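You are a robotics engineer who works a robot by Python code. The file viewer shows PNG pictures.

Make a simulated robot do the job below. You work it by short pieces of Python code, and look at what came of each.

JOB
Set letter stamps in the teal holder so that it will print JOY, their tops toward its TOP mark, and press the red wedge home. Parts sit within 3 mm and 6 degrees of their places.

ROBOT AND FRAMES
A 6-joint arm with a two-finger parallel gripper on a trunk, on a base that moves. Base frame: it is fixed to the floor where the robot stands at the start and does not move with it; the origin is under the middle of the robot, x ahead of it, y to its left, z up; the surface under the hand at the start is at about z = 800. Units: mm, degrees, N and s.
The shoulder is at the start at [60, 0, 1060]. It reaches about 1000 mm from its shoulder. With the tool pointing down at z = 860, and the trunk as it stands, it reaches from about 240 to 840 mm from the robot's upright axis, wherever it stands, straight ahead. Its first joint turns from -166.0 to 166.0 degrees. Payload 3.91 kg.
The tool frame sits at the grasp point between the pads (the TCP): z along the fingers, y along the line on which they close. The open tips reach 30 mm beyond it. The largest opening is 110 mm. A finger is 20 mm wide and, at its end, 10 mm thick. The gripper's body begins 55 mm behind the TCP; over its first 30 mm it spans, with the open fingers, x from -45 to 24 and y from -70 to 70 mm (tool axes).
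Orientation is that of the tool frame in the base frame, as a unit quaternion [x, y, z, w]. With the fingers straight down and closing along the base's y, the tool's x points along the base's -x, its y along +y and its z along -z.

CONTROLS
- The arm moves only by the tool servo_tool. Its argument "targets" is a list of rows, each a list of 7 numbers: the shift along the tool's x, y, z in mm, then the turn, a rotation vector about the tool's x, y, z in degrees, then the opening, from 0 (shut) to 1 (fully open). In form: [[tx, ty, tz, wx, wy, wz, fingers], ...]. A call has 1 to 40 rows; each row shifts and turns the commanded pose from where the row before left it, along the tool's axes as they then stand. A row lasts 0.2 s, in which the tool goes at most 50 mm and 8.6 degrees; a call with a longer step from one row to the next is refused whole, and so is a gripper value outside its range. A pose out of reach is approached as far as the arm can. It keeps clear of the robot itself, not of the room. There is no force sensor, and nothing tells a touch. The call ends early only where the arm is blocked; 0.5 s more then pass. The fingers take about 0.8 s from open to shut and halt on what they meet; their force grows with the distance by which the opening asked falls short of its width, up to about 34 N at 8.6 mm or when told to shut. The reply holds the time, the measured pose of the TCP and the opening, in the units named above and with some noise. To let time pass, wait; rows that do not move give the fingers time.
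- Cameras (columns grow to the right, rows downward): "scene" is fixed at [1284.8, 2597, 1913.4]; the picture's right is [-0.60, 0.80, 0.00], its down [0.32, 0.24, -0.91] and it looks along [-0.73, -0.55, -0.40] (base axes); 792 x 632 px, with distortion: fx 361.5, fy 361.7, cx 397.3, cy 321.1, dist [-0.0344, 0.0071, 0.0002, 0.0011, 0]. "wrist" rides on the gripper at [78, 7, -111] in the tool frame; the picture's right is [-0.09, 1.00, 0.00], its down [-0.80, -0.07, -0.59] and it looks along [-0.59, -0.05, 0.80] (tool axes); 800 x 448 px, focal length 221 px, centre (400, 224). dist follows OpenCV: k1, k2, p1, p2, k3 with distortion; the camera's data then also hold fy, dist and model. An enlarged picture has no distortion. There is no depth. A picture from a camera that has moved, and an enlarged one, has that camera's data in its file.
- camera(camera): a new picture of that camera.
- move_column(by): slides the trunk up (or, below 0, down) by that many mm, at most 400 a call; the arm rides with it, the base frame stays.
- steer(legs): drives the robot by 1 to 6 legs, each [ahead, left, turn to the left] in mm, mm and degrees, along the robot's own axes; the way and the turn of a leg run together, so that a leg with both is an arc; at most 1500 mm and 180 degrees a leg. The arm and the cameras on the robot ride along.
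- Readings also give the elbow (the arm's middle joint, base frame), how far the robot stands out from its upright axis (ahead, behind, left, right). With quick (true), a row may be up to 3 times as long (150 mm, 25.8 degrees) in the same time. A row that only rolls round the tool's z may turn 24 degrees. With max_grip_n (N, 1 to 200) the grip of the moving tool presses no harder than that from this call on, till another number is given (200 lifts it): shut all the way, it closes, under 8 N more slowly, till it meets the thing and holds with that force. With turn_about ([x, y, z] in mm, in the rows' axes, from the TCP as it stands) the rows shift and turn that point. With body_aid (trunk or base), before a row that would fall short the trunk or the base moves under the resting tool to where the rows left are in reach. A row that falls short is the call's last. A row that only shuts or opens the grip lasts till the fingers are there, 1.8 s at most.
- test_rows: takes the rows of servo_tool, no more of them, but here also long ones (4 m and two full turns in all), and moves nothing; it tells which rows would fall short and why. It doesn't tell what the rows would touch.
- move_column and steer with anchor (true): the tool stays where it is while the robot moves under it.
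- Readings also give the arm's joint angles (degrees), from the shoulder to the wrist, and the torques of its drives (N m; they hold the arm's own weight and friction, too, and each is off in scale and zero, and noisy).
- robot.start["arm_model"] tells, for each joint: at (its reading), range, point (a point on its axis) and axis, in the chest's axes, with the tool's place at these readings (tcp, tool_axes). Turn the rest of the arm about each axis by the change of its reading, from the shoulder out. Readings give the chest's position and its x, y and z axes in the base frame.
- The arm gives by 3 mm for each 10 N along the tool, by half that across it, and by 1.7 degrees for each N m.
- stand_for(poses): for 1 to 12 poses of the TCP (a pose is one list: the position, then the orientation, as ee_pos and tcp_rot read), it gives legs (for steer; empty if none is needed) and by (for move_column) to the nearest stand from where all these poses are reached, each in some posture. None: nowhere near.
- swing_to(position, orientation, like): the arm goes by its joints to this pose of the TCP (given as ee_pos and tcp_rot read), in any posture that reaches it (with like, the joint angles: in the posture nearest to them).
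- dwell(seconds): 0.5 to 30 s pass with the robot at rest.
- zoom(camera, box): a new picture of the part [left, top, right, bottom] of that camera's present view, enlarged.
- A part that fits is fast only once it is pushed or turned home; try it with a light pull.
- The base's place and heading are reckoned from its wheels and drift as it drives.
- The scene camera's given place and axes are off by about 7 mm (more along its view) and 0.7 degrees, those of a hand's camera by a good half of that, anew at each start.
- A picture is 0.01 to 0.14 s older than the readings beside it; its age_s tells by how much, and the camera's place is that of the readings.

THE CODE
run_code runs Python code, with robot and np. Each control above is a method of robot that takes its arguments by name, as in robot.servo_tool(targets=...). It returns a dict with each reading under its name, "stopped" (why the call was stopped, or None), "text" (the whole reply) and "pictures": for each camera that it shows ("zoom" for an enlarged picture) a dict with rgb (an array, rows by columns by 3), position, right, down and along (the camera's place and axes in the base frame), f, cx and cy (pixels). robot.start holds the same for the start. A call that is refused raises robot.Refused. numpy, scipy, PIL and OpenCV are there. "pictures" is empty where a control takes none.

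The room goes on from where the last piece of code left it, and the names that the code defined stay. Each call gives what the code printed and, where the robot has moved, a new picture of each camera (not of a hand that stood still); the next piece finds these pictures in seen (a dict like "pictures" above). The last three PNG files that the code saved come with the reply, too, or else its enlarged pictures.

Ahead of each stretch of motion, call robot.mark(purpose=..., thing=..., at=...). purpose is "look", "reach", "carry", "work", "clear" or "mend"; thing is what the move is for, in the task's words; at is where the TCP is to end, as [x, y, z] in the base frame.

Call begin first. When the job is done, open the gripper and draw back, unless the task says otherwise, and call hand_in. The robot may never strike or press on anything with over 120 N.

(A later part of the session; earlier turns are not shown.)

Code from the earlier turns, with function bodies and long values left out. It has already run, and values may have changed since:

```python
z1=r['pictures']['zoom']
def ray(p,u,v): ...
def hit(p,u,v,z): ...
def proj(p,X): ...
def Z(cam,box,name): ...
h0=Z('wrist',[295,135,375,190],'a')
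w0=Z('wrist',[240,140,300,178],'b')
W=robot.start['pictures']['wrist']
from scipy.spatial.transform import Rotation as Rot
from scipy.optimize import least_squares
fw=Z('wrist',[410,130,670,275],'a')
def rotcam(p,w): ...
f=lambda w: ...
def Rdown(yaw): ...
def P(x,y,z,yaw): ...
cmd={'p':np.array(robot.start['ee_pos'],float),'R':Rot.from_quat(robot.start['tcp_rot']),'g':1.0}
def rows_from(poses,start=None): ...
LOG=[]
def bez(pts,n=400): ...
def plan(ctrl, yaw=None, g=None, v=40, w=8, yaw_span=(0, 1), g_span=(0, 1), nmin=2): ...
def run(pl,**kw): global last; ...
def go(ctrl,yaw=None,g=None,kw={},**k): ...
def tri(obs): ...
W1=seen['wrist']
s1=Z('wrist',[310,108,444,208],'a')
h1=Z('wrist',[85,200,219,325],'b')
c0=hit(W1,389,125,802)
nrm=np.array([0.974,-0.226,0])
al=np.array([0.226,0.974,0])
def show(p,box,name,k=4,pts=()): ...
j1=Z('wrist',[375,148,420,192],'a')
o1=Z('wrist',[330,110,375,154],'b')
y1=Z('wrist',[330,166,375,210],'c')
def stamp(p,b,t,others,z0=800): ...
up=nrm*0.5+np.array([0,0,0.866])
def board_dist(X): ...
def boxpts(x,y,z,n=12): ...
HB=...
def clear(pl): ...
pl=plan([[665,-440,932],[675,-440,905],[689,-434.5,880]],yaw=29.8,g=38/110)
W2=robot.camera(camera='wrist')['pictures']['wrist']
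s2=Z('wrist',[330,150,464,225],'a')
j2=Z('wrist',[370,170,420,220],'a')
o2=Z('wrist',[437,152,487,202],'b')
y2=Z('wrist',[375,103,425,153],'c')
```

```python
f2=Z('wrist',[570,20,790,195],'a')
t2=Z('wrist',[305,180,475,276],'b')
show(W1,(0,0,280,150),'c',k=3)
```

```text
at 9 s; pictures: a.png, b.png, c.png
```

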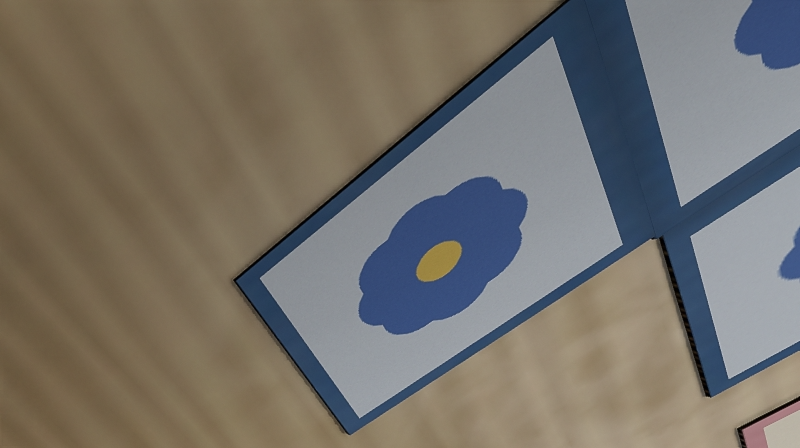

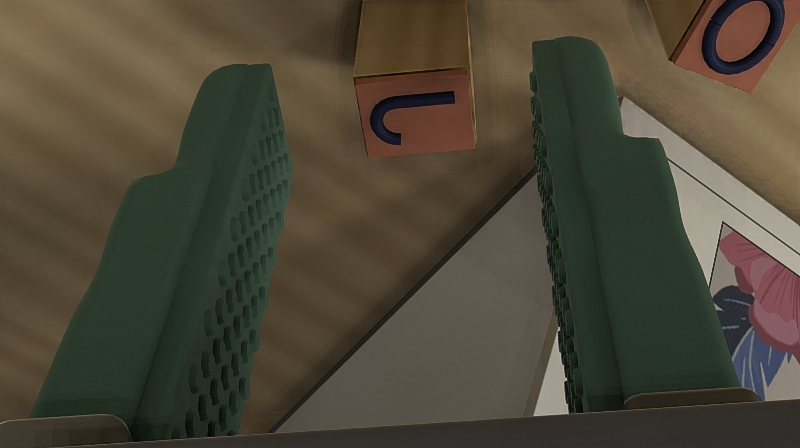

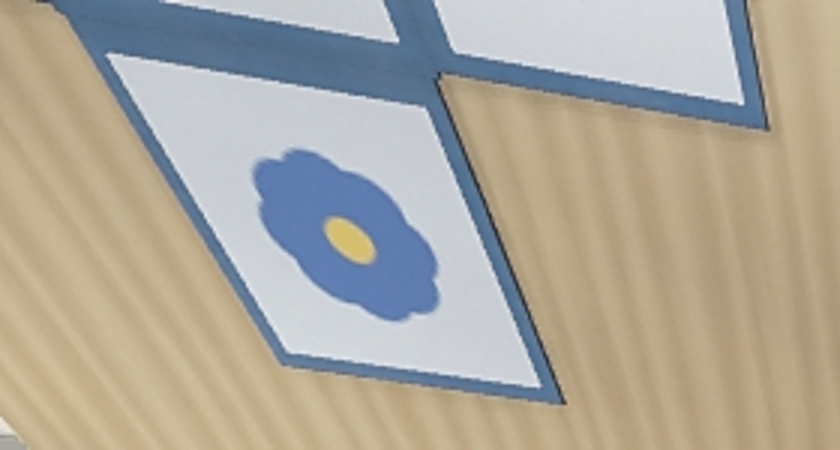

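```python
def camR(p):
    M=np.stack([p['right'],p['down'],p['along']],1);return Rot.from_matrix(M)
VIEWS={0:dict(p=W,ee=robot.start['ee_pos'],q=robot.start['tcp_rot']),1:dict(p=W1,ee=LOG[0][1]['ee_pos'],q=LOG[0][1]['tcp_rot']),2:dict(p=W2,ee=LOG[1][1]['ee_pos'],q=LOG[1][1]['tcp_rot'])}
for i,v in VIEWS.items():
    Rt=Rot.from_quat(v['q']);print(i,Rt.inv().apply(v['p']['position']-v['ee']).round(2),(Rt.inv()*camR(v['p'])).as_rotvec(degrees=True).round(2))
Mn_R=Rot.concatenate([Rot.from_quat(v['q']).inv()*camR(v['p']) for v in VIEWS.values()]).mean();Mn_t=np.array([78.,7,-111])
OBS=[]  # (view, pic, uv, key)
def add(v,p,d):
    for k,uv in d.items():OBS.append((v,p,np.array(uv,float),k))
# stamp keys: (name, a, b, level): a = +1 at the letter's top end, b = +1 on the left of it (seen from above)
add(1,j1,{('J',1,-1,0):(407,57),('J',1,-1,1):(408,160),('J',1,1,1):(274,251),('J',-1,-1,1):(523,318),('J',1,1,0):(288,141),('J',-1,-1,0):(515,209)})
add(2,j2,{('J',1,1,0):(481,72),('J',-1,1,0):(284,89),('J',1,1,1):(487,218),('J',-1,1,1):(266,238),('J',1,-1,1):(502,366)})
add(1,o1,{('O',1,1,0):(524,80),('O',1,1,1):(479,151),('O',-1,1,1):(255,184),('O',1,-1,1):(522,337),('O',-1,1,0):(324,112),('O',1,-1,0):(561,253)})
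add(2,o2,{('O',-1,-1,0):(315,41),('O',-1,-1,1):(388,166),('O',-1,1,1):(549,232),('O',1,-1,1):(271,366),('O',1,-1,0):(215,222),('O',-1,1,0):(456,99)})
add(1,y1,{('Y',-1,1,0):(377,75),('Y',-1,1,1):(324,198),('Y',-1,-1,1):(252,306),('Y',1,1,1):(491,297),('Y',1,1,0):(528,171)})
add(2,y2,{('Y',-1,-1,0):(474,31),('Y',1,-1,0):(260,138),('Y',-1,-1,1):(489,102),('Y',1,-1,1):(242,221),('Y',-1,1,1):(571,309)})
# holder keys: a = +1 on the TOP side, b = +1 at the wedge end
add(0,h0,{('Hc',-1,1):(626,192),('Hc',1,1):(612,397),('Hc',1,-1):(178,341),('Hc',-1,-1):(157,127),('Hw',-1,1):(565,260),('Hw',1,1):(563,322),('Hp',-1,-1):(274,206),('Hp',1,-1):(281,297),('Hp',-1,1):(511,239),('Hp',1,1):(510,327)})
add(1,h1,{('Hc',-1,1):(216,117),('Hc',1,1):(370,132),('Hc',1,-1):(496,312),('Hc',-1,-1):(369,301),('Hw',-1,1):(289,149),('Hw',1,1):(336,152),('Hp',-1,-1):(373,266),('Hp',1,-1):(431,271),('Hp',-1,1):(300,174)})
add(2,f2,{('P',0):(439,261),('P',1):(260,278),('P',2):(359,418),('P',3):(622,244),('P',4):(553,37)})
add(1,W1,{('P',0):(350/3,240.5/3),('P',1):(287/3,352/3),('P',2):(541/3,387/3),('P',3):(428/3,108/3),('P',4):(106/3,53/3)})
add(0,fw,{('P',0):(174,332),('P',1):(113,360),('P',2):(207,370),('P',4):(139,289)})
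par=dict(mt=Mn_t.copy(),mr=np.zeros(3),z0=np.array([800.]),sd=np.array([20.,16,30]),J=np.array([690,-434,120.]),O=np.array([652,-391,2.6]),Y=np.array([636,-452,-41.]),
  H=np.array([350,-521,-13.4,842.]),Hc=np.array([23.5,47.]),Hp=np.array([10.3,-24,24.]),Hw=np.array([7.1,36.]))
for i in range(5):par['P%d'%i]=hit(f2,*[(439,261),(260,278),(359,418),(622,244),(553,37)][i],801)
for i in VIEWS:par['v%d'%i]=np.zeros(6)
def e2(az):a=np.radians(az);return np.array([np.cos(a),np.sin(a),0]),np.array([-np.sin(a),np.cos(a),0])
def point(P,k):
    n=k[0]
    if n in 'JOY':
        u,l=e2(P[n][2]);return np.r_[P[n][:2],P['z0'][0]+k[3]*P['sd'][2]]+u*k[1]*P['sd'][0]/2+l*k[2]*P['sd'][1]/2
    if n[0]=='H':
        u,l=e2(P['H'][2]);c=np.r_[P['H'][:2],P['H'][3]]
        if n=='Hc':return c+u*k[1]*P['Hc'][0]+l*k[2]*P['Hc'][1]
        if n=='Hp':return c+u*k[1]*P['Hp'][0]+l*P['Hp'][1 if k[2]<0 else 2]
        if n=='Hw':return c+u*k[1]*P['Hw'][0]+l*P['Hw'][1]
    return P[n+str(k[1])]
def toolpose(P,i):
    v=VIEWS[i];Rt=camR(v['p'])*Mn_R.inv();t=v['p']['position']-Rt.apply(Mn_t);d=P['v%d'%i]
    return t+d[:3],Rot.from_rotvec(d[3:],degrees=True)*Rt
def campose(P,i):
    t,Rt=toolpose(P,i);return t+Rt.apply(P['mt']),Rt*Mn_R*Rot.from_rotvec(P['mr'],degrees=True)
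def pc(p,Xc):return np.array([p['cx']+p['f']*Xc[...,0]/Xc[...,2],p['cy']+p['f']*Xc[...,1]/Xc[...,2]]).T
def pack(P):return np.concatenate([P[k] for k in P])
def unpack(x,P):
    Q={};i=0
    for k in P:n=len(P[k]);Q[k]=x[i:i+n];i+=n
    return Q
def resid(P):
    C={i:campose(P,i) for i in VIEWS};C={i:(t,R.as_matrix()) for i,(t,R) in C.items()};r=[]
    for v,p,uv,k in OBS:
        t,R=C[v];sg=max(0.7,p['f']/1326*0.8) if p['f']>300 else 0.35
        r.append((pc(p,R.T@(point(P,k)-t))-uv)/sg)
    r.append((P['mt']-Mn_t)/3);r.append(P['mr']/0.4)
    for i in VIEWS:r.append(P['v%d'%i]/[.7,.7,.7,.15,.15,.15])
    return np.concatenate(r)
def solve(P,fn):
    s=least_squares(lambda x:fn(unpack(x,P)),pack(P),loss='soft_l1',f_scale=2)
    Q=unpack(s.x,P);sd=unpack(np.sqrt(np.diag(np.linalg.pinv(s.jac.T@s.jac))),P)
    for k in Q:print(k,Q[k].round(2),'+-',sd[k].round(2))
    return Q,s
par,sol=solve(par,resid)
print([(o[0],o[3],x.round(1).tolist()) for o,x in zip(OBS,sol.fun[:2*len(OBS)].reshape(-1,2)) if abs(x).max()>1.8])
for i in VIEWS:print(toolpose(par,i)[0].round(1),VIEWS[i]['ee'])
```

```text
0 [  80.7    6.7 -111.4] [-27.64 -30.01  91.56]
1 [  78.38    6.9  -111.92] [-27.73 -30.03  91.52]
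2 [  79.89    9.04 -111.13] [-27.59 -30.19  91.44]
mt [  99.39   10.31 -110.31] +- [2.25 0.94 3.03]
mr [-1.21  1.23 -0.7 ] +- [0.23 0.2  0.31]
z0 [775.75] +- [6.98]
sd [22.78 18.02 32.65] +- [0.51 0.41 0.88]
J [ 695.17 -428.75  121.71] +- [0.69 0.66 0.42]
O [ 651.23 -381.52    4.25] +- [1.22 1.12 0.36]
Y [ 635.29 -450.98  -39.6 ] +- [1.3  0.92 0.38]
H [ 350.85 -517.74  -13.97  841.5 ] +- [2.99 1.69 0.46 4.12]
Hc [23.81 48.82] +- [0.28 0.44]
Hp [ 10.39 -25.09  24.71] +- [0.15 0.3  0.29]
Hw [ 7.27 37.06] +- [0.18 0.42]
P0 [ 553.68 -323.8   849.27] +- [3.29 2.08 5.45]
P1 [ 573.41 -351.8   842.58] +- [2.8  1.52 5.51]
P2 [ 588.46 -350.22  888.17] +- [2.47 1.5  4.71]
P3 [ 536.29 -299.22  855.97] +- [3.72 2.47 5.33]
P4 [ 484.9  -280.63  779.59] +- [5.06 2.99 6.98]
v0 [ 0.9   0.32  1.67  0.21 -2.55 -2.18] +- [0.91 0.72 1.33 0.19 0.52 0.46]
v1 [-0.06  0.24  0.27 -0.05  0.58  0.5 ] +- [0.7  0.71 0.7  0.14 0.23 0.18]
v2 [-0.81 -0.59 -4.63 -0.02  0.4   0.17] +- [0.86 0.78 1.63 0.14 0.22 0.17]
[(1, ('J', 1, -1, 0), [2.2, -1.0]), (1, ('J', 1, -1, 1), [-0.2, 2.8]), (1, ('J', -1, -1, 1), [0.7, 2.3]), (1, ('J', -1, -1, 0), [0.3, -4.5]), (2, ('J', 1, 1, 1), [2.0, -2.8]), (2, ('J', -1, 1, 1), [2.1, -2.8]), (2, ('J', 1, -1, 1), [0.6, -4.8]), (1, ('O', 1, 1, 0), [-0.7, -3.3]), (1, ('O', -1, 1, 0), [-2.9, -4.9]), (1, ('O', 1, -1, 0), [-1.1, -5.1]), (2, ('O', -1, 1, 1), [-3.8, -0.6]), (2, ('O', 1, -1, 1), [-2.5, -3.1]), (1, ('Y', -1, 1, 0), [-3.8, 0.5]), (1, ('Y', -1, 1, 1), [-2.6, -0.5]), (2, ('Y', 1, -1, 0), [-1.9, -1.1]), (2, ('Y', -1, -1, 1), [1.9, 1.8]), (2, ('Y', 1, -1, 1), [0.2, 3.5]), (0, ('Hc', 1, 1), [5.8, -6.2]), (0, ('Hc', -1, -1), [-7.5, 6.5]), (0, ('Hw', -1, 1), [2.8, -1.2]), (0, ('Hw', 1, 1), [3.9, -2.7]), (0, ('Hp', -1, -1), [-1.0, 3.2]), (1, ('Hc', -1, 1), [-4.0, -0.4]), (1, ('Hc',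 1, 1), [4.5, 6.8]), (1, ('Hc', -1, -1), [-4.1, -3.5]), (1, ('Hw', 1, 1), [1.8, 4.8]), (2, ('P', 4), [2.1, 1.2]), (1, ('P', 0), [222.3, -3.5]), (1, ('P', 1), [425.4, -1.7]), (1, ('P', 2), [133.0, -1.7]), (1, ('P', 3), [-17.1, 0.7]), (1, ('P', 4), [317.7, 1.8]), (0, ('P', 0), [-105.5, 20.6]), (0, ('P', 1), [-73.2, 2.1]), (0, ('P', 2), [-193.0, 71.8]), (0, ('P', 4), [7.2, -110.1])]
[ 290.  -404.5 1101.4] [291.9, -404.6, 1099.4]
[ 693.8 -417.3  931.4] [693.8, -417.9, 930.2]
[ 684.7 -434.2  874.9] [688.0, -434.3, 879.3]
at 9 s; pictures: none, as the robot has not moved
```

```python
for v,p,uv,k in OBS:
    if k[0]=='P':print(v,k,hit(p,*uv,801).round(1))
for uv in [(92,218),(266,114),(335,250),(51,157),(27,260),(132,272),(163,173)]:print(uv,hit(fw,*uv,801).round(1))
```

```text
2 ('P', 0) [ 562.9 -261.7  801. ]
2 ('P', 1) [ 590.  -308.1  801. ]
2 ('P', 2) [ 608.3 -231.6  801. ]
2 ('P', 3) [ 536.2 -215.5  801. ]
2 ('P', 4) [ 518.1 -291.4  801. ]
1 ('P', 0) [ 440.5 -330.2  801. ]
1 ('P', 1) [ 392.9 -357.3  801. ]
1 ('P', 2) [ 470.1 -375.3  801. ]
1 ('P', 3) [ 488.5 -303.4  801. ]
1 ('P', 4) [ 411.1 -285.1  801. ]
0 ('P', 0) [ 567.3 -267.1  801. ]
0 ('P', 1) [ 592.8 -313.8  801. ]
0 ('P', 2) [ 610.9 -236.4  801. ]
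0 ('P', 4) [ 522.5 -297.   801. ]
(92, 218) [ 457.8 -333.2  801. ]
(266, 114) [ 391.7 -225.4  801. ]
(335, 250) [ 500.1 -158.6  801. ]
(51, 157) [ 409.1 -360.8  801. ]
(27, 260) [ 488.9 -379.6  801. ]
(132, 272) [ 506.4 -303.1  801. ]
(163, 173) [ 427.3 -286.8  801. ]
at 9 s; pictures: none, as the robot has not moved
```

```python
OBS=[o for o in OBS if not(o[3][0]=='P' and o[0]==1)]
add(1,W1,{('P',5):(350/3,240.5/3),('P',6):(287/3,352/3),('P',7):(541/3,387/3),('P',8):(428/3,108/3),('P',9):(106/3,53/3)})
add(0,fw,{('P',5):(92,218),('P',6):(51,157),('P',7):(27,260),('P',8):(132,272),('P',9):(163,173)})
par=dict(mt=Mn_t.copy(),mr=np.zeros(3),z0=np.array([805.]),sd=np.array([20.,16,30]),J=np.array([690,-434,120.]),O=np.array([652,-391,2.6]),Y=np.array([636,-452,-41.]),
  H=np.array([350,-521,-13.4,842.]),Hc=np.array([23.5,47.]),Hp=np.array([10.3,-24,24.]),Hw=np.array([7.1,36.]),zp=np.array([806.]))
for v,p,uv,k in OBS:
    if k[0]=='P':par['P%d'%k[1]]=hit(p,*uv,806)[:2]
for i in VIEWS:par['v%d'%i]=np.zeros(6)
_point=point
def point(P,k):
    if k[0]=='P':return np.r_[P['P%d'%k[1]],P['zp']]
    return _point(P,k)
def resid2(P):return np.r_[resid(P),(P['zp']-P['z0']-1)/0.7]
par,sol=solve(par,resid2)
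print([(o[0],o[3],x.round(1).tolist()) for o,x in zip(OBS,sol.fun[:2*len(OBS)].reshape(-1,2)) if abs(x).max()>1.8])
for i in VIEWS:print(toolpose(par,i)[0].round(1),VIEWS[i]['ee'])
```

```text
mt [  81.63   12.15 -111.02] +- [0.82 0.72 3.  ]
mr [0.32 0.17 0.13] +- [0.12 0.13 0.18]
z0 [802.51] +- [3.31]
sd [20.11 15.99 30.37] +- [0.12 0.1  0.25]
J [ 696.01 -428.07  120.08] +- [0.59 0.59 0.29]
O [ 658.21 -385.34    2.9 ] +- [0.61 0.61 0.25]
Y [ 642.7  -446.    -41.08] +- [0.59 0.58 0.27]
H [ 346.92 -519.25  -13.4   835.14] +- [1.03 1.07 0.21 3.2 ]
Hc [23.88 48.1 ] +- [0.11 0.17]
Hp [ 10.3  -24.84  24.71] +- [0.11 0.19 0.21]
Hw [ 7.32 36.48] +- [0.12 0.2 ]
zp [803.53] +- [3.23]
P0 [ 556.88 -260.68] +- [1.02 1.09]
P1 [ 583.45 -306.9 ] +- [0.88 0.91]
P2 [ 601.69 -231.01] +- [1.02 1.19]
P3 [ 530.43 -214.54] +- [1.18 1.36]
P4 [ 512.42 -289.9 ] +- [1.1  1.06]
P5 [ 449.13 -325.44] +- [1.03 1.  ]
P6 [ 401.65 -352.68] +- [1.09 1.09]
P7 [ 478.87 -370.23] +- [0.98 0.9 ]
P8 [ 496.64 -298.56] +- [0.99 0.99]
P9 [ 419.6 -280.6] +- [1.15 1.14]
v0 [ 0.02 -0.05 -0.16  0.07  0.07  0.09] +- [0.68 0.68 0.62 0.13 0.13 0.12]
v1 [0.16 0.03 0.58 0.07 0.12 0.03] +- [0.7  0.69 0.53 0.11 0.12 0.1 ]
v2 [-0.19  0.01 -0.39  0.11 -0.06 -0.14] +- [0.69 0.68 0.54 0.12 0.12 0.11]
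[(1, ('J', -1, -1, 0), [-1.5, -4.3]), (1, ('O', 1, -1, 0), [-0.4, -2.1]), (0, ('Hc', -1, 1), [-3.2, 0.7]), (1, ('Hc', -1, 1), [-2.0, -0.8]), (1, ('Hp', -1, -1), [2.1, 0.3]), (1, ('Hp', -1, 1), [0.0, -2.4]), (1, ('P', 6), [-0.4, 1.9]), (0, ('P', 5), [1.8, -0.4]), (0, ('P', 6), [2.4, 0.8]), (0, ('P', 7), [3.9, -2.0]), (0, ('P', 8), [-4.2, -0.8])]
[ 289.1 -404.9 1099.6] [291.9, -404.6, 1099.4]
[ 694.  -417.5  931.7] [693.8, -417.9, 930.2]
[ 685.3 -433.6  879.1] [688.0, -434.3, 879.3]
at 9 s; pictures: none, as the robot has not moved
```

```python
FO=[(z1,(358,250),-1,109.9),(s1,(314,386),-1,43.9),(s1,(605,361),1,43.9),(s2,(191,261),-1,37.8),(s2,(527,233),1,37.8),(j2,(104,211),-1,37.8),(j2,(609,169),1,37.8),(fw,(187,169),1,109.9),(j1,(657,414),1,43.9),(y1,(454,285),-1,43.9)]
par['ft']=np.array([8.,0.7])
def fres(P):
    R=(Mn_R*Rot.from_rotvec(P['mr'],degrees=True)).as_matrix();r=[]
    for p,uv,sg,g in FO:
        X=np.array([P['ft'][0],sg*(g/2+P['ft'][1]),30.]);r.append((pc(p,R.T@(X-P['mt']))-uv)/max(1,p['f']/1326*1.2))
    return np.concatenate(r)
par,sol=solve(par,lambda P:np.r_[resid2(P),fres(P)])
print(fres(par).reshape(-1,2).round(1))
for i in VIEWS:print(toolpose(par,i)[0].round(1),VIEWS[i]['ee'])
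t,R=toolpose(par,2);print('J in tool',R.inv().apply(np.r_[par['J'][:2],par['z0']+par['sd'][2]]-t))
```

```text
mt [  81.6    12.67 -108.13] +- [0.81 0.33 0.66]
mr [0.34 0.14 0.25] +- [0.12 0.11 0.09]
z0 [799.5] +- [1.47]
sd [20.12 16.   30.39] +- [0.12 0.1  0.25]
J [ 696.12 -427.94  119.96] +- [0.57 0.52 0.26]
O [ 658.38 -385.13    2.79] +- [0.57 0.53 0.21]
Y [ 642.76 -445.78  -41.19] +- [0.58 0.51 0.23]
H [ 346.69 -518.51  -13.5   832.1 ] +- [1.01 0.75 0.16 1.21]
Hc [23.88 48.11] +- [0.11 0.17]
Hp [ 10.3  -24.85  24.7 ] +- [0.11 0.19 0.21]
Hw [ 7.32 36.48] +- [0.12 0.2 ]
zp [800.5] +- [1.3]
P0 [ 557.25 -260.18] +- [0.92 0.99]
P1 [ 583.74 -306.48] +- [0.81 0.82]
P2 [ 602.15 -230.58] +- [0.87 1.11]
P3 [ 530.87 -213.96] +- [1.05 1.24]
P4 [ 512.7  -289.33] +- [1.03 0.91]
P5 [ 449.32 -324.8 ] +- [1.   0.79]
P6 [ 401.77 -351.97] +- [1.08 0.84]
P7 [ 478.98 -369.67] +- [0.97 0.72]
P8 [ 496.9 -298. ] +- [0.93 0.83]
P9 [ 419.86 -279.89] +- [1.09 0.9 ]
v0 [ 0.03  0.08 -0.14  0.09  0.06  0.12] +- [0.68 0.64 0.62 0.13 0.13 0.11]
v1 [-0.13  0.16  0.58  0.07  0.16  0.04] +- [0.57 0.65 0.53 0.12 0.12 0.1 ]
v2 [ 0.1  -0.24 -0.41  0.08 -0.09 -0.13] +- [0.54 0.64 0.54 0.11 0.12 0.11]
ft [9.92 0.9 ] +- [0.85 0.12]
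[[ 0.3 -0.8]
 [-0.3 -0.5]
 [-0.2  0.1]
 [ 0.2 -0.1]
 [ 0.3 -0.2]
 [ 0.3  0.6]
 [ 0.   0.5]
 [ 0.1 -0.1]
 [-0.1 -0.3]
 [-0.3  0.2]]
[ 289.1 -404.8 1099.6] [291.9, -404.6, 1099.4]
[ 693.7 -417.4  931.7] [693.8, -417.9, 930.2]
[ 685.6 -433.9  879.1] [688.0, -434.3, 879.3]
J in tool [-11.78529802  -0.26368922  49.26132484]
at 9 s; pictures: none, as the robot has not moved
```

```python
def cal(p,i,P=None):
    t,R=campose(par if P is None else P,i);M=R.as_matrix();q=dict(p);q.update(position=t,right=M[:,0],down=M[:,1],along=M[:,2]);return q
def vert(p,X,uv):
    d=ray(p,*uv);o=p['position'];tt=((X-o)[:2]@d[:2])/(d[:2]@d[:2]);T=o+tt*d;return T.round(1),np.linalg.norm((T-X)[:2]).round(2)
h0c=cal(h0,0);h1c=cal(h1,1);w0c=cal(w0,0)
print(vert(h0c,point(par,('Hp',1,-1)),(302,268)),vert(h0c,point(par,('Hp',-1,-1)),(299,212)))
for n,(a,b) in dict(t1=((375,240),(514,398)),t2=((366,322),(546,404)),t3=((278,290),(548,419)),t4=((287,208),(516,412)),b1=((454,172),(566,345))).items():
    print(n,tri([(w0c,a),(h1c,b)]))
show(h0,(240,170,600,350),'a',k=3)
show(h1,(490,320,630,440),'b',k=6)
show(w0,(250,120,490,340),'c',k=3)
```

```text
(array([ 350.9, -545.1,  815.4]), np.float64(0.04)) (array([ 334.1, -537.4,  827.3]), np.float64(4.32))
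t1 (array([ 323.37333469, -630.64146743,  830.63634644]), [0.36, 0.36])
t2 (array([ 335.09135665, -636.79895132,  830.92957579]), [0.08, 0.08])
t3 (array([ 329.07053315, -647.55128579,  831.36827197]), [0.13, 0.13])
t4 (array([ 317.43956504, -640.96281243,  831.0287796 ]), [0.28, 0.28])
b1 (array([ 323.33073806, -632.89147726,  800.3431801 ]), [0.55, 0.55])
at 9 s; pictures: a.png, b.png, c.png
```

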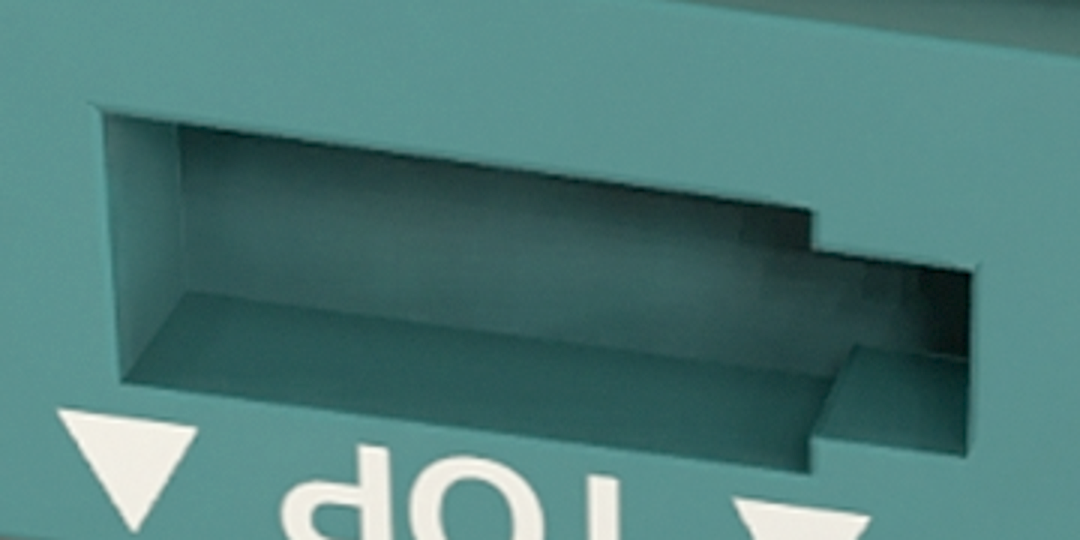

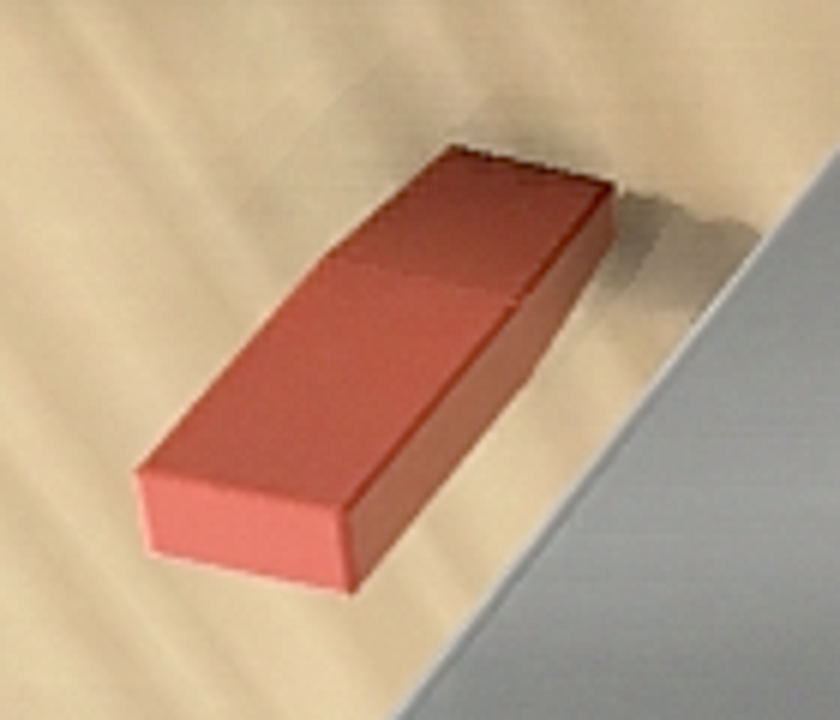

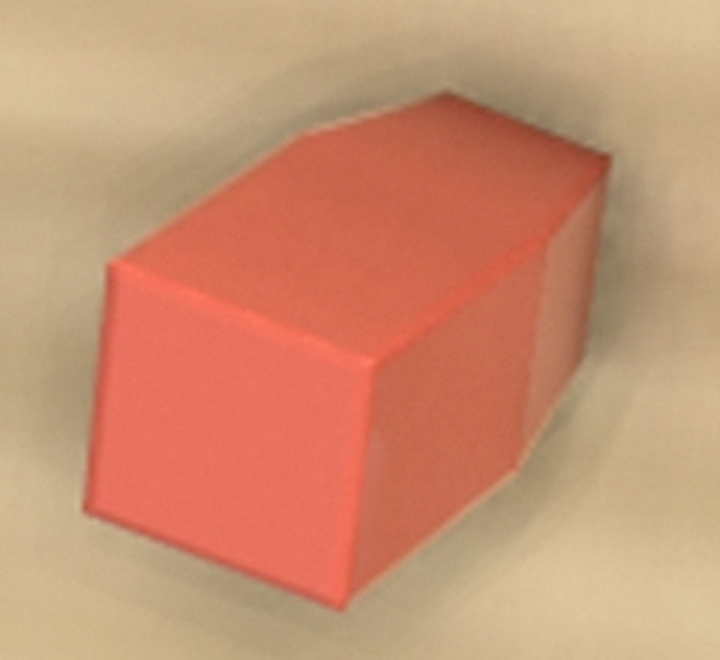

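```python
c0,e=tri([(cal(s1,1),(447,75)),(cal(t2,2),(622,96))]);print(c0,e)
HB=np.vstack([boxpts((-24,24),(-62,62),(-85,-55),24),boxpts((-45,-20),(-20,20),(-95,-55)),boxpts((-40,40),(-62,62),(-140,-85)),boxpts((40,105),(-10,35),(-140,-90)),boxpts((-10,10),(-34,34),(-55,8)),boxpts((-10,10),(-29,29),(8,30))])
t,R=toolpose(par,2);yawt=np.degrees(np.arctan2(*R.apply([0,1,0])[[1,0]]));print('tool y az',yawt,'z axis',R.apply([0,0,1]))
tgt=np.r_[par['J'][:2],par['z0'][0]+30.4-10.5+30]
dst=cmd['p']+(tgt-t);yw=cmd['yaw']+par['J'][2]-yawt
pl=plan([[dst[0],dst[1],868],dst],yaw=yw,v=9)
print(dst,yw,clear([(q+t-cmd['p'],y,g) for q,y,g in pl]))
assert min(clear([(q+t-cmd['p'],y,g) for q,y,g in pl]))>6
robot.mark(purpose='reach',thing='letter stamp J',at=dst.tolist())
r=run(pl)
def snap(i,r=None):
    r=last if r is None else r
    p=robot.camera(camera='wrist')['pictures']['wrist'];VIEWS[i]=dict(p=p,ee=r['ee_pos'],q=r['tcp_rot'],cmd=cmd['p'].copy(),yaw=cmd['yaw']);par['v%d'%i]=np.zeros(6)
    print('view',i,'tool',toolpose(par,i)[0].round(1));return p
W3=snap(3)
j3=Z('wrist',[330,160,464,235],'a')
```

```text
[ 690.31937001 -384.42809034  802.93508305] [0.18, 0.18]
tool y az 119.7980967444683 z axis [ 0.00337286  0.00605415 -0.99997599]
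[ 699.52420325 -428.57426145  850.3226862 ] 29.96408880438304 [32, 25, 19, 15, 13]
n 5 stopped None cmd [ 699.5 -428.6  850.3] 30.0 meas [697.3, -428.1, 852.3] roterr [ 0.36 -0.02 -0.17] grip 37.8 tq [1.07, -34.52, -0.79, -8.55, -0.88, -0.07, -0.08] t 10.1
view 3 tool [ 695.7 -426.9  851.1]
at 10 s; pictures: scene, wrist, a.png
```

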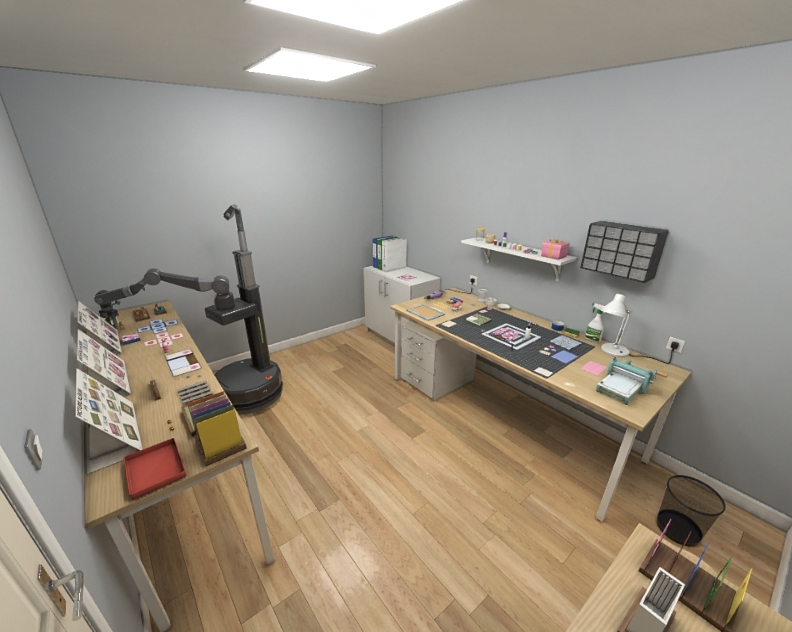

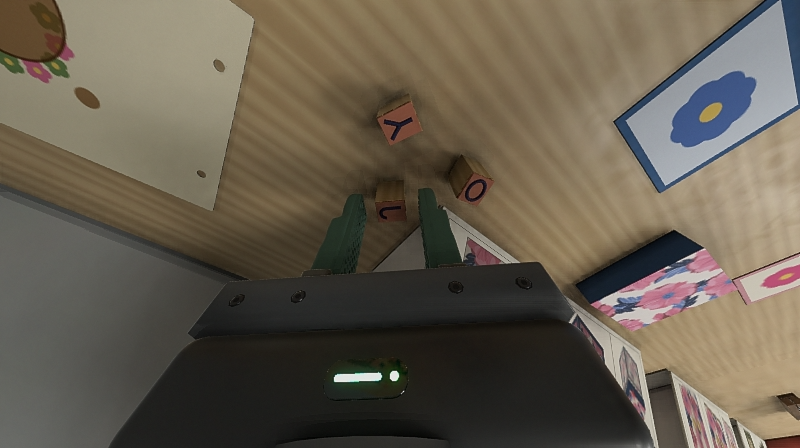

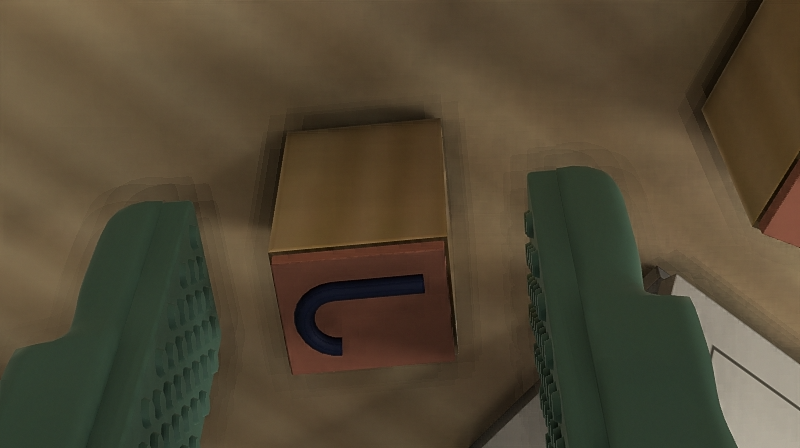

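```python
def mount(P=None):
    P=par if P is None else P;return P['mt'],(Mn_R*Rot.from_rotvec(P['mr'],degrees=True))
def tproj(p,X):
    t,R=mount();return pc(p,R.inv().apply(np.array(X)-t))
SD=np.array([20.1,16.0,30.4])
# stamp in tool frame: x=(top centre xyz, rotvec deg); local axes = tool axes when aligned (y = letter axis, z down)
def spt(x,sx,sy,lev,dims=None):
    d=SD if dims is None else dims
    return x[:3]+Rot.from_rotvec(x[3:6],degrees=True).apply([sx*d[1]/2,sy*d[0]/2,(1-lev)*d[2]])
def fit_stamp(p,picks,x0=(0,0,20,0,0,0),prior=3):
    f=lambda x:np.concatenate([tproj(p,spt(x,*k))-uv for k,uv in picks.items()]+[(x[3:5]-np.array(x0[3:5]))/prior])
    s=least_squares(f,np.array(x0,float));print('stamp in tool',s.x.round(2),'res',np.abs(s.fun).max().round(2));return s.x
xJ=fit_stamp(j3,{(1,-1,0):(287,131),(1,1,0):(440,119),(1,-1,1):(269,252),(1,1,1):(447,237),(-1,1,1):(457,352)},prior=0.3)
```

```text
stamp in tool [-0.23 -0.05 20.62  0.23  0.36  0.05] res 1.19
at 10 s; pictures: none, as the robot has not moved
```

```python
def grip(g,n=3,**kw):return run([(cmd['p'].copy(),cmd['yaw'],g)]*n,**kw)
r=grip(0,n=1)
print(r['grip_width'])
assert 15<r['grip_width']<21
u,l=e2(par['H'][2]);Hc=np.r_[par['H'][:2],par['H'][3]]
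off=np.array([2.8,0,0])
dst=Hc+l*(-14.5)+np.array([0,0,51+10])+off
p0=cmd['p'].copy()
pl=plan([p0+[0,0,70],p0+[-20,-10,85],[520,-480,935],dst+[0,0,45],dst],yaw=par['H'][2]-90,yaw_span=(0.12,0.93),v=40)
print(clear([(q-off,y,g) for q,y,g in pl]));print(np.array([q for q,y,g in pl]).round().tolist())
```

```text
n 1 stopped None cmd [ 699.5 -428.6  850.3] 30.0 meas [697.5, -428.1, 852.2] roterr [ 0.09 -0.33 -0.17] grip 18.8 tq [0.79, -34.5, -1.08, -8.99, -0.87, -0.06, -0.12] t 10.9
18.8
[14, 16, 18, 23, 31, 44, 60, 76, 93, 109, 125, 142, 159, 176, 194, 212, 230, 249, 266, 283, 301, 318, 331, 340, 344, 345, 344, 344]
[[700.0, -429.0, 852.0], [699.0, -429.0, 856.0], [699.0, -429.0, 863.0], [698.0, -429.0, 873.0], [695.0, -430.0, 886.0], [686.0, -433.0, 899.0], [672.0, -438.0, 910.0], [654.0, -443.0, 917.0], [635.0, -449.0, 922.0], [616.0, -454.0, 925.0], [597.0, -460.0, 927.0], [577.0, -465.0, 929.0], [558.0, -471.0, 930.0], [539.0, -477.0, 930.0], [519.0, -482.0, 931.0], [500.0, -488.0, 930.0], [480.0, -493.0, 930.0], [461.0, -499.0, 929.0], [442.0, -505.0, 927.0], [422.0, -510.0, 926.0], [403.0, -516.0, 923.0], [386.0, -521.0, 919.0], [371.0, -525.0, 915.0], [359.0, -529.0, 910.0], [351.0, -531.0, 904.0], [347.0, -532.0, 899.0], [346.0, -533.0, 895.0], [346.0, -533.0, 893.0]]
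at 11 s; pictures: scene, wrist
```

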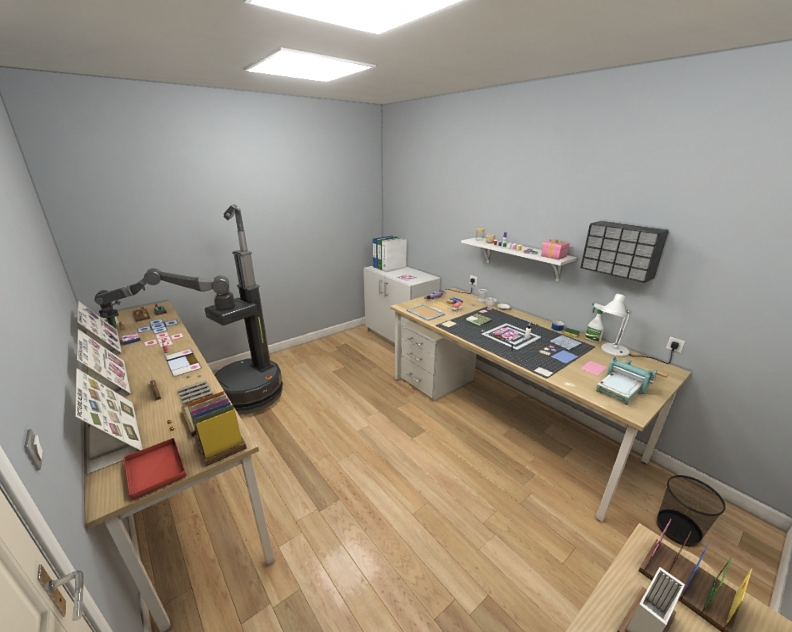

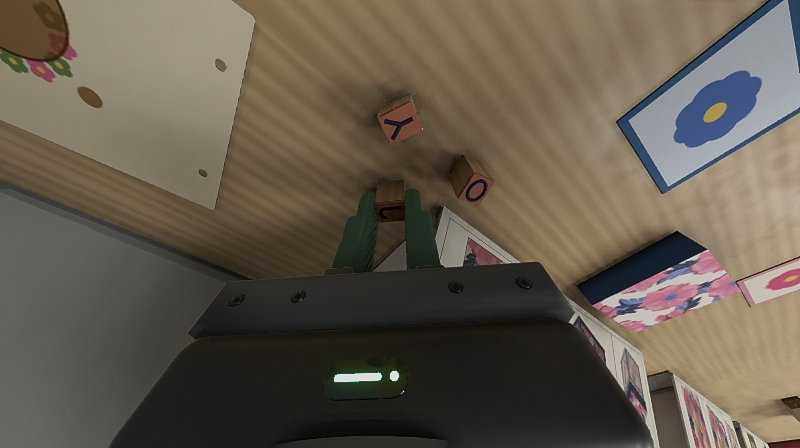

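```python
robot.mark(purpose='carry',thing='letter stamp J',at=dst.tolist())
r=run(pl)
W4=snap(4)
k4=Z('wrist',[330,115,464,235],'a')
m4=Z('wrist',[325,150,459,225],'b')
```

```text
n 28 stopped None cmd [ 346.1 -532.6  893.1] -103.5 meas [342.8, -531.8, 893.1] roterr [0.18 0.14 0.11] grip 18.8 tq [0.43, -26.6, -0.58, -7.31, -0.77, 0.08, -0.09] t 16.8
view 4 tool [ 342.7 -531.5  894.6]
at 17 s; pictures: scene, wrist, a.png, b.png
```

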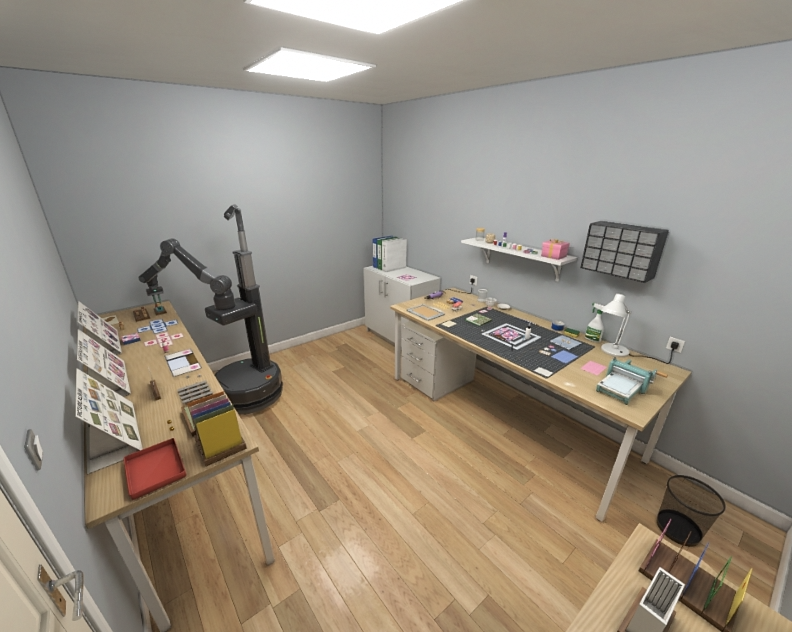

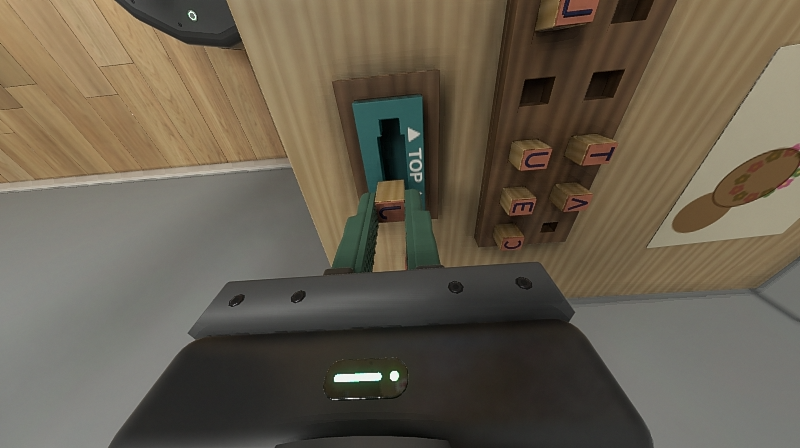

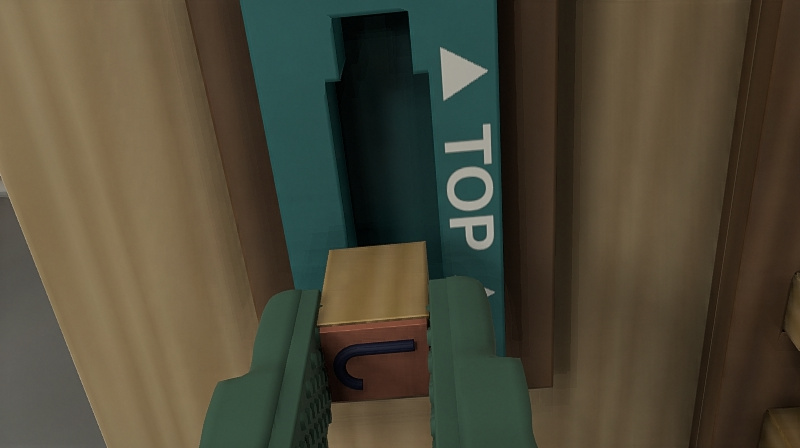

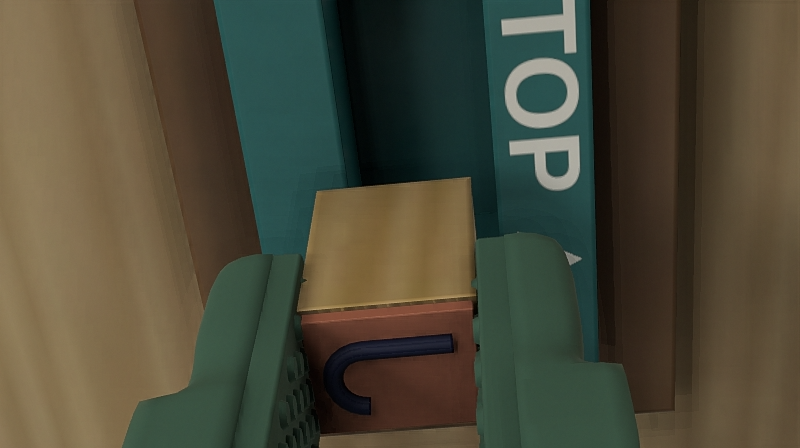

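```python
n4=Z('wrist',[322,90,456,165],'a')
show(n4,(270,10,560,300),'a',k=3)
show(m4,(270,130,530,330),'b',k=4)
```

```text
at 17 s; pictures: a.png, b.png
```

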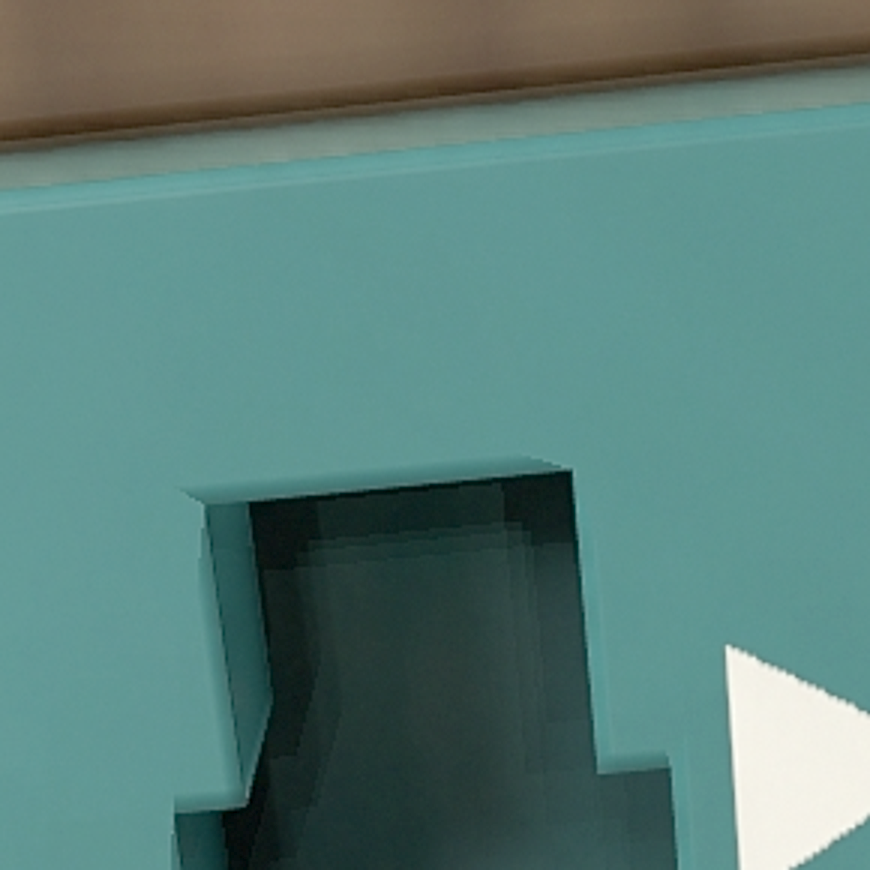

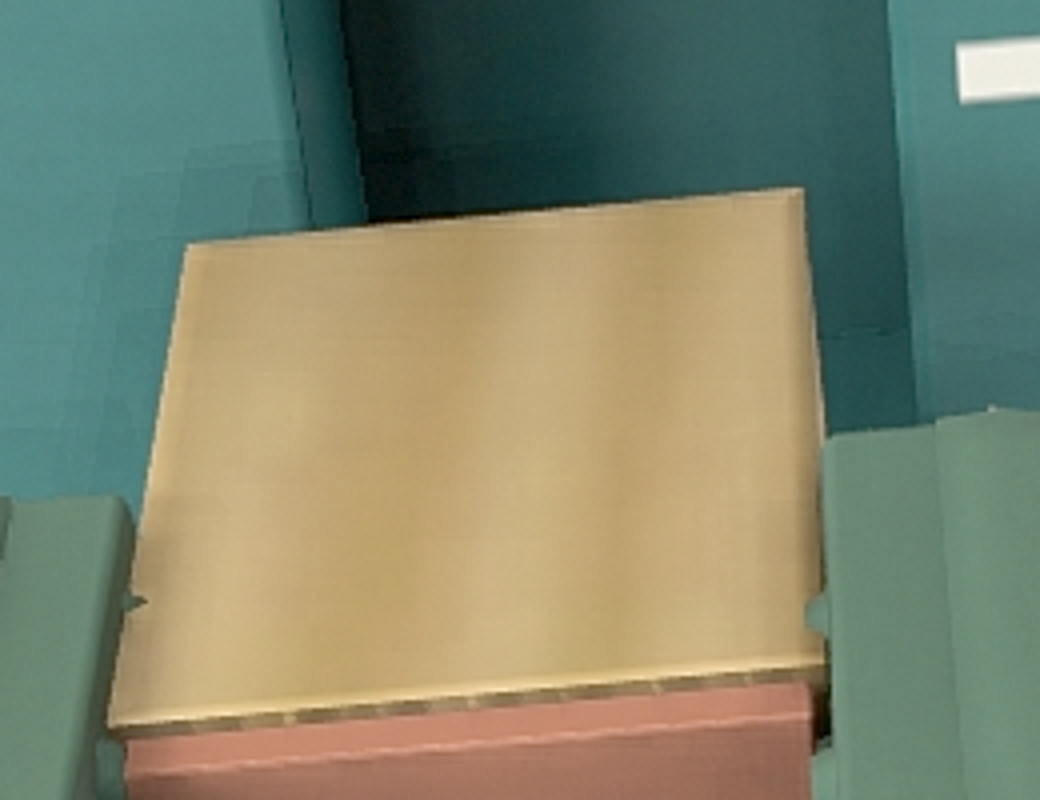

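```python
def un(o,k,d):return {a:(o[0]+b[0]/k,o[1]+b[1]/k) for a,b in d.items()}
par['Hd']=np.array([16.7])
_p2=point
def point(P,k):
    if k[0]=='Hs':
        u,l=e2(P['H'][2]);return np.r_[P['H'][:2],P['H'][3]]+u*k[1]*P['Hw'][0]+l*P['Hp'][2]
    if k[0]=='F':return point(P,k[1:])-np.array([0,0,P['Hd'][0]])
    return _p2(P,k)
add(4,n4,un((270,10),3,{('Hw',-1,1):(205,504),('Hw',1,1):(572,469),('Hs',-1):(246,806),('Hp',-1,1):(173,813),('Hs',1):(598,773),('Hp',1,1):(669,767),('F','Hs',-1):(272,697)}))
add(0,h0,un((240,170),3,{('F','Hp',1,-1):(187,292),('Hs',1):(813,437),('Hs',-1):(812,249),('F','Hs',1):(857,347)}))
add(3,j3,{})
LIN=[] # (view,pic,uv,keyA,keyB)
for uv in [(340,130),(347.5,187)]:LIN.append((4,m4,np.array(uv),('Hp',-1,-1),('Hp',-1,1)))
for uv in [(492,130),(499.25,235)]:LIN.append((4,m4,np.array(uv),('Hp',1,-1),('Hp',1,1)))
LIN.append((4,m4,np.array([487,213.]),('F','Hp',-1,-1),('F','Hp',1,-1)))
def lres(P):
    C={i:campose(P,i) for i in set(o[0] for o in LIN)};r=[]
    for v,p,uv,a,b in LIN:
        t,R=C[v];A=pc(p,R.inv().apply(point(P,a)-t));B=pc(p,R.inv().apply(point(P,b)-t));d=(B-A)/np.linalg.norm(B-A)
        r.append((d[0]*(uv-A)[1]-d[1]*(uv-A)[0])/0.6)
    return np.array(r)
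OBS=[o for o in OBS if not(o[0]==0 and o[3][0]=='P' and o[3][1]>=5)]+[o for o in OBS if o[0]==0 and o[3]==('P',5)]
OBS=[o for o in OBS if o[3] not in [('P',6),('P',7),('P',8),('P',9)]]
for k in ('P6','P7','P8','P9'):par.pop(k)
def allres(P):return np.r_[resid2(P),fres(P),lres(P)]
def bad():print([(o[0],o[3],x.round(1).tolist()) for o,x in zip(OBS,sol.fun[:2*len(OBS)].reshape(-1,2)) if abs(x).max()>1.8],lres(par).round(1))
par,sol=solve(par,allres);bad()
xJ=fit_stamp(m4,un((270,130),4,{(1,-1,0):(187,245),(1,1,0):(803,187),(1,-1,1):(109,727),(1,1,1):(825,665)}),x0=xJ,prior=0.3)
def rel(i,x,dims=None,show=True):
    t,R=toolpose(par,i);u,l=e2(par['H'][2]);c=np.r_[par['H'][:2],par['H'][3]];B=np.stack([u,l,[0,0,1]])
    out={k:B@(t+R.apply(spt(x,*k,dims=dims))-c) for k in [(1,-1,0),(1,1,0),(-1,-1,0),(-1,1,0),(0,0,0),(0,0,1)]}
    if show:
        for k in out:print(k,out[k].round(2))
    return out
o=rel(4,xJ)
```

```text
mt [  81.26   12.73 -107.91] +- [0.57 0.31 0.66]
mr [0.2  0.13 0.24] +- [0.12 0.11 0.08]
z0 [801.33] +- [1.19]
sd [19.95 15.87 30.03] +- [0.1  0.09 0.22]
J [ 696.13 -427.98  119.99] +- [0.55 0.52 0.25]
O [ 658.67 -385.51    2.83] +- [0.5 0.5 0.2]
Y [ 643.18 -445.7   -41.19] +- [0.48 0.5  0.23]
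H [ 348.03 -518.84  -13.59  833.12] +- [0.56 0.59 0.13 0.99]
Hc [23.83 48.04] +- [0.11 0.15]
Hp [ 10.26 -24.89  24.89] +- [0.05 0.17 0.15]
Hw [ 7.27 36.36] +- [0.05 0.17]
zp [802.08] +- [1.07]
P0 [ 558.3  -261.35] +- [0.69 0.84]
P1 [ 584.63 -307.38] +- [0.61 0.72]
P2 [ 602.9  -231.85] +- [0.7  0.96]
P3 [ 532.09 -215.47] +- [0.79 1.04]
P4 [ 514.11 -290.4 ] +- [0.74 0.77]
P5 [ 450.91 -325.88] +- [0.74 0.64]
v0 [ 0.21 -0.08 -0.03  0.05  0.01  0.05] +- [0.64 0.6  0.59 0.12 0.12 0.1 ]
v1 [-0.16  0.24  0.44  0.08  0.17  0.08] +- [0.55 0.57 0.51 0.11 0.12 0.09]
v2 [ 0.21 -0.36 -0.12  0.09 -0.03 -0.12] +- [0.53 0.63 0.47 0.11 0.11 0.1 ]
ft [9.28 0.89] +- [0.6  0.12]
v3 [ 0. -0.  0. -0. -0.  0.] +- [0.7  0.7  0.7  0.15 0.15 0.15]
v4 [-0.26  0.2  -0.28 -0.02  0.04  0.04] +- [0.59 0.56 0.58 0.14 0.14 0.11]
Hd [17.15] +- [0.33]
[(1, ('J', -1, -1, 0), [-1.5, -4.3]), (1, ('O', 1, -1, 0), [-0.3, -2.3]), (0, ('Hc', -1, 1), [-3.1, 1.2]), (1, ('Hc', -1, 1), [-2.4, -0.9]), (1, ('Hp', -1, -1), [2.3, 0.4]), (1, ('Hp', -1, 1), [-0.5, -3.0])] [ 0.5 -0.7  0.5 -0.1  0.3]
stamp in tool [-0.31  0.02 19.6   0.12  0.37 -0.36] res 0.37
(1, -1, 0) [-12.99  -5.66  11.28]
(1, 1, 0) [ 7.11 -5.49 11.12]
(-1, -1, 0) [-12.85 -21.66  11.19]
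(-1, 1, 0) [  7.25 -21.49  11.03]
(0, 0, 0) [ -2.87 -13.58  11.16]
(0, 0, 1) [ -2.63 -13.75  41.56]
at 17 s; pictures: none, as the robot has not moved
```

```python
SD=np.array([20.0,15.95,30.1])
u,l=e2(par['H'][2]);ez=np.array([0,0,1.])
d=u*2.87-l*1.0-ez*9.0
p0=cmd['p'].copy()
robot.mark(purpose='carry',thing='letter stamp J',at=(p0+d).tolist())
r=go([p0+d*[1,1,0.4],p0+d],yaw=cmd['yaw']-0.35,v=4)
W5=snap(5)
m5=Z('wrist',[325,120,459,195],'a')
n5=Z('wrist',[325,150,459,225],'b')
```

```text
n 4 stopped None cmd [ 348.7 -534.3  884.1] -103.9 meas [347.7, -531.3, 883.2] roterr [0.2  0.3  0.04] grip 18.8 tq [0.51, -26.93, -0.9, -7.85, -0.75, -0.14, -0.06] t 17.8
view 5 tool [ 346.2 -532.1  884.6]
at 18 s; pictures: scene, wrist, a.png, b.png
```

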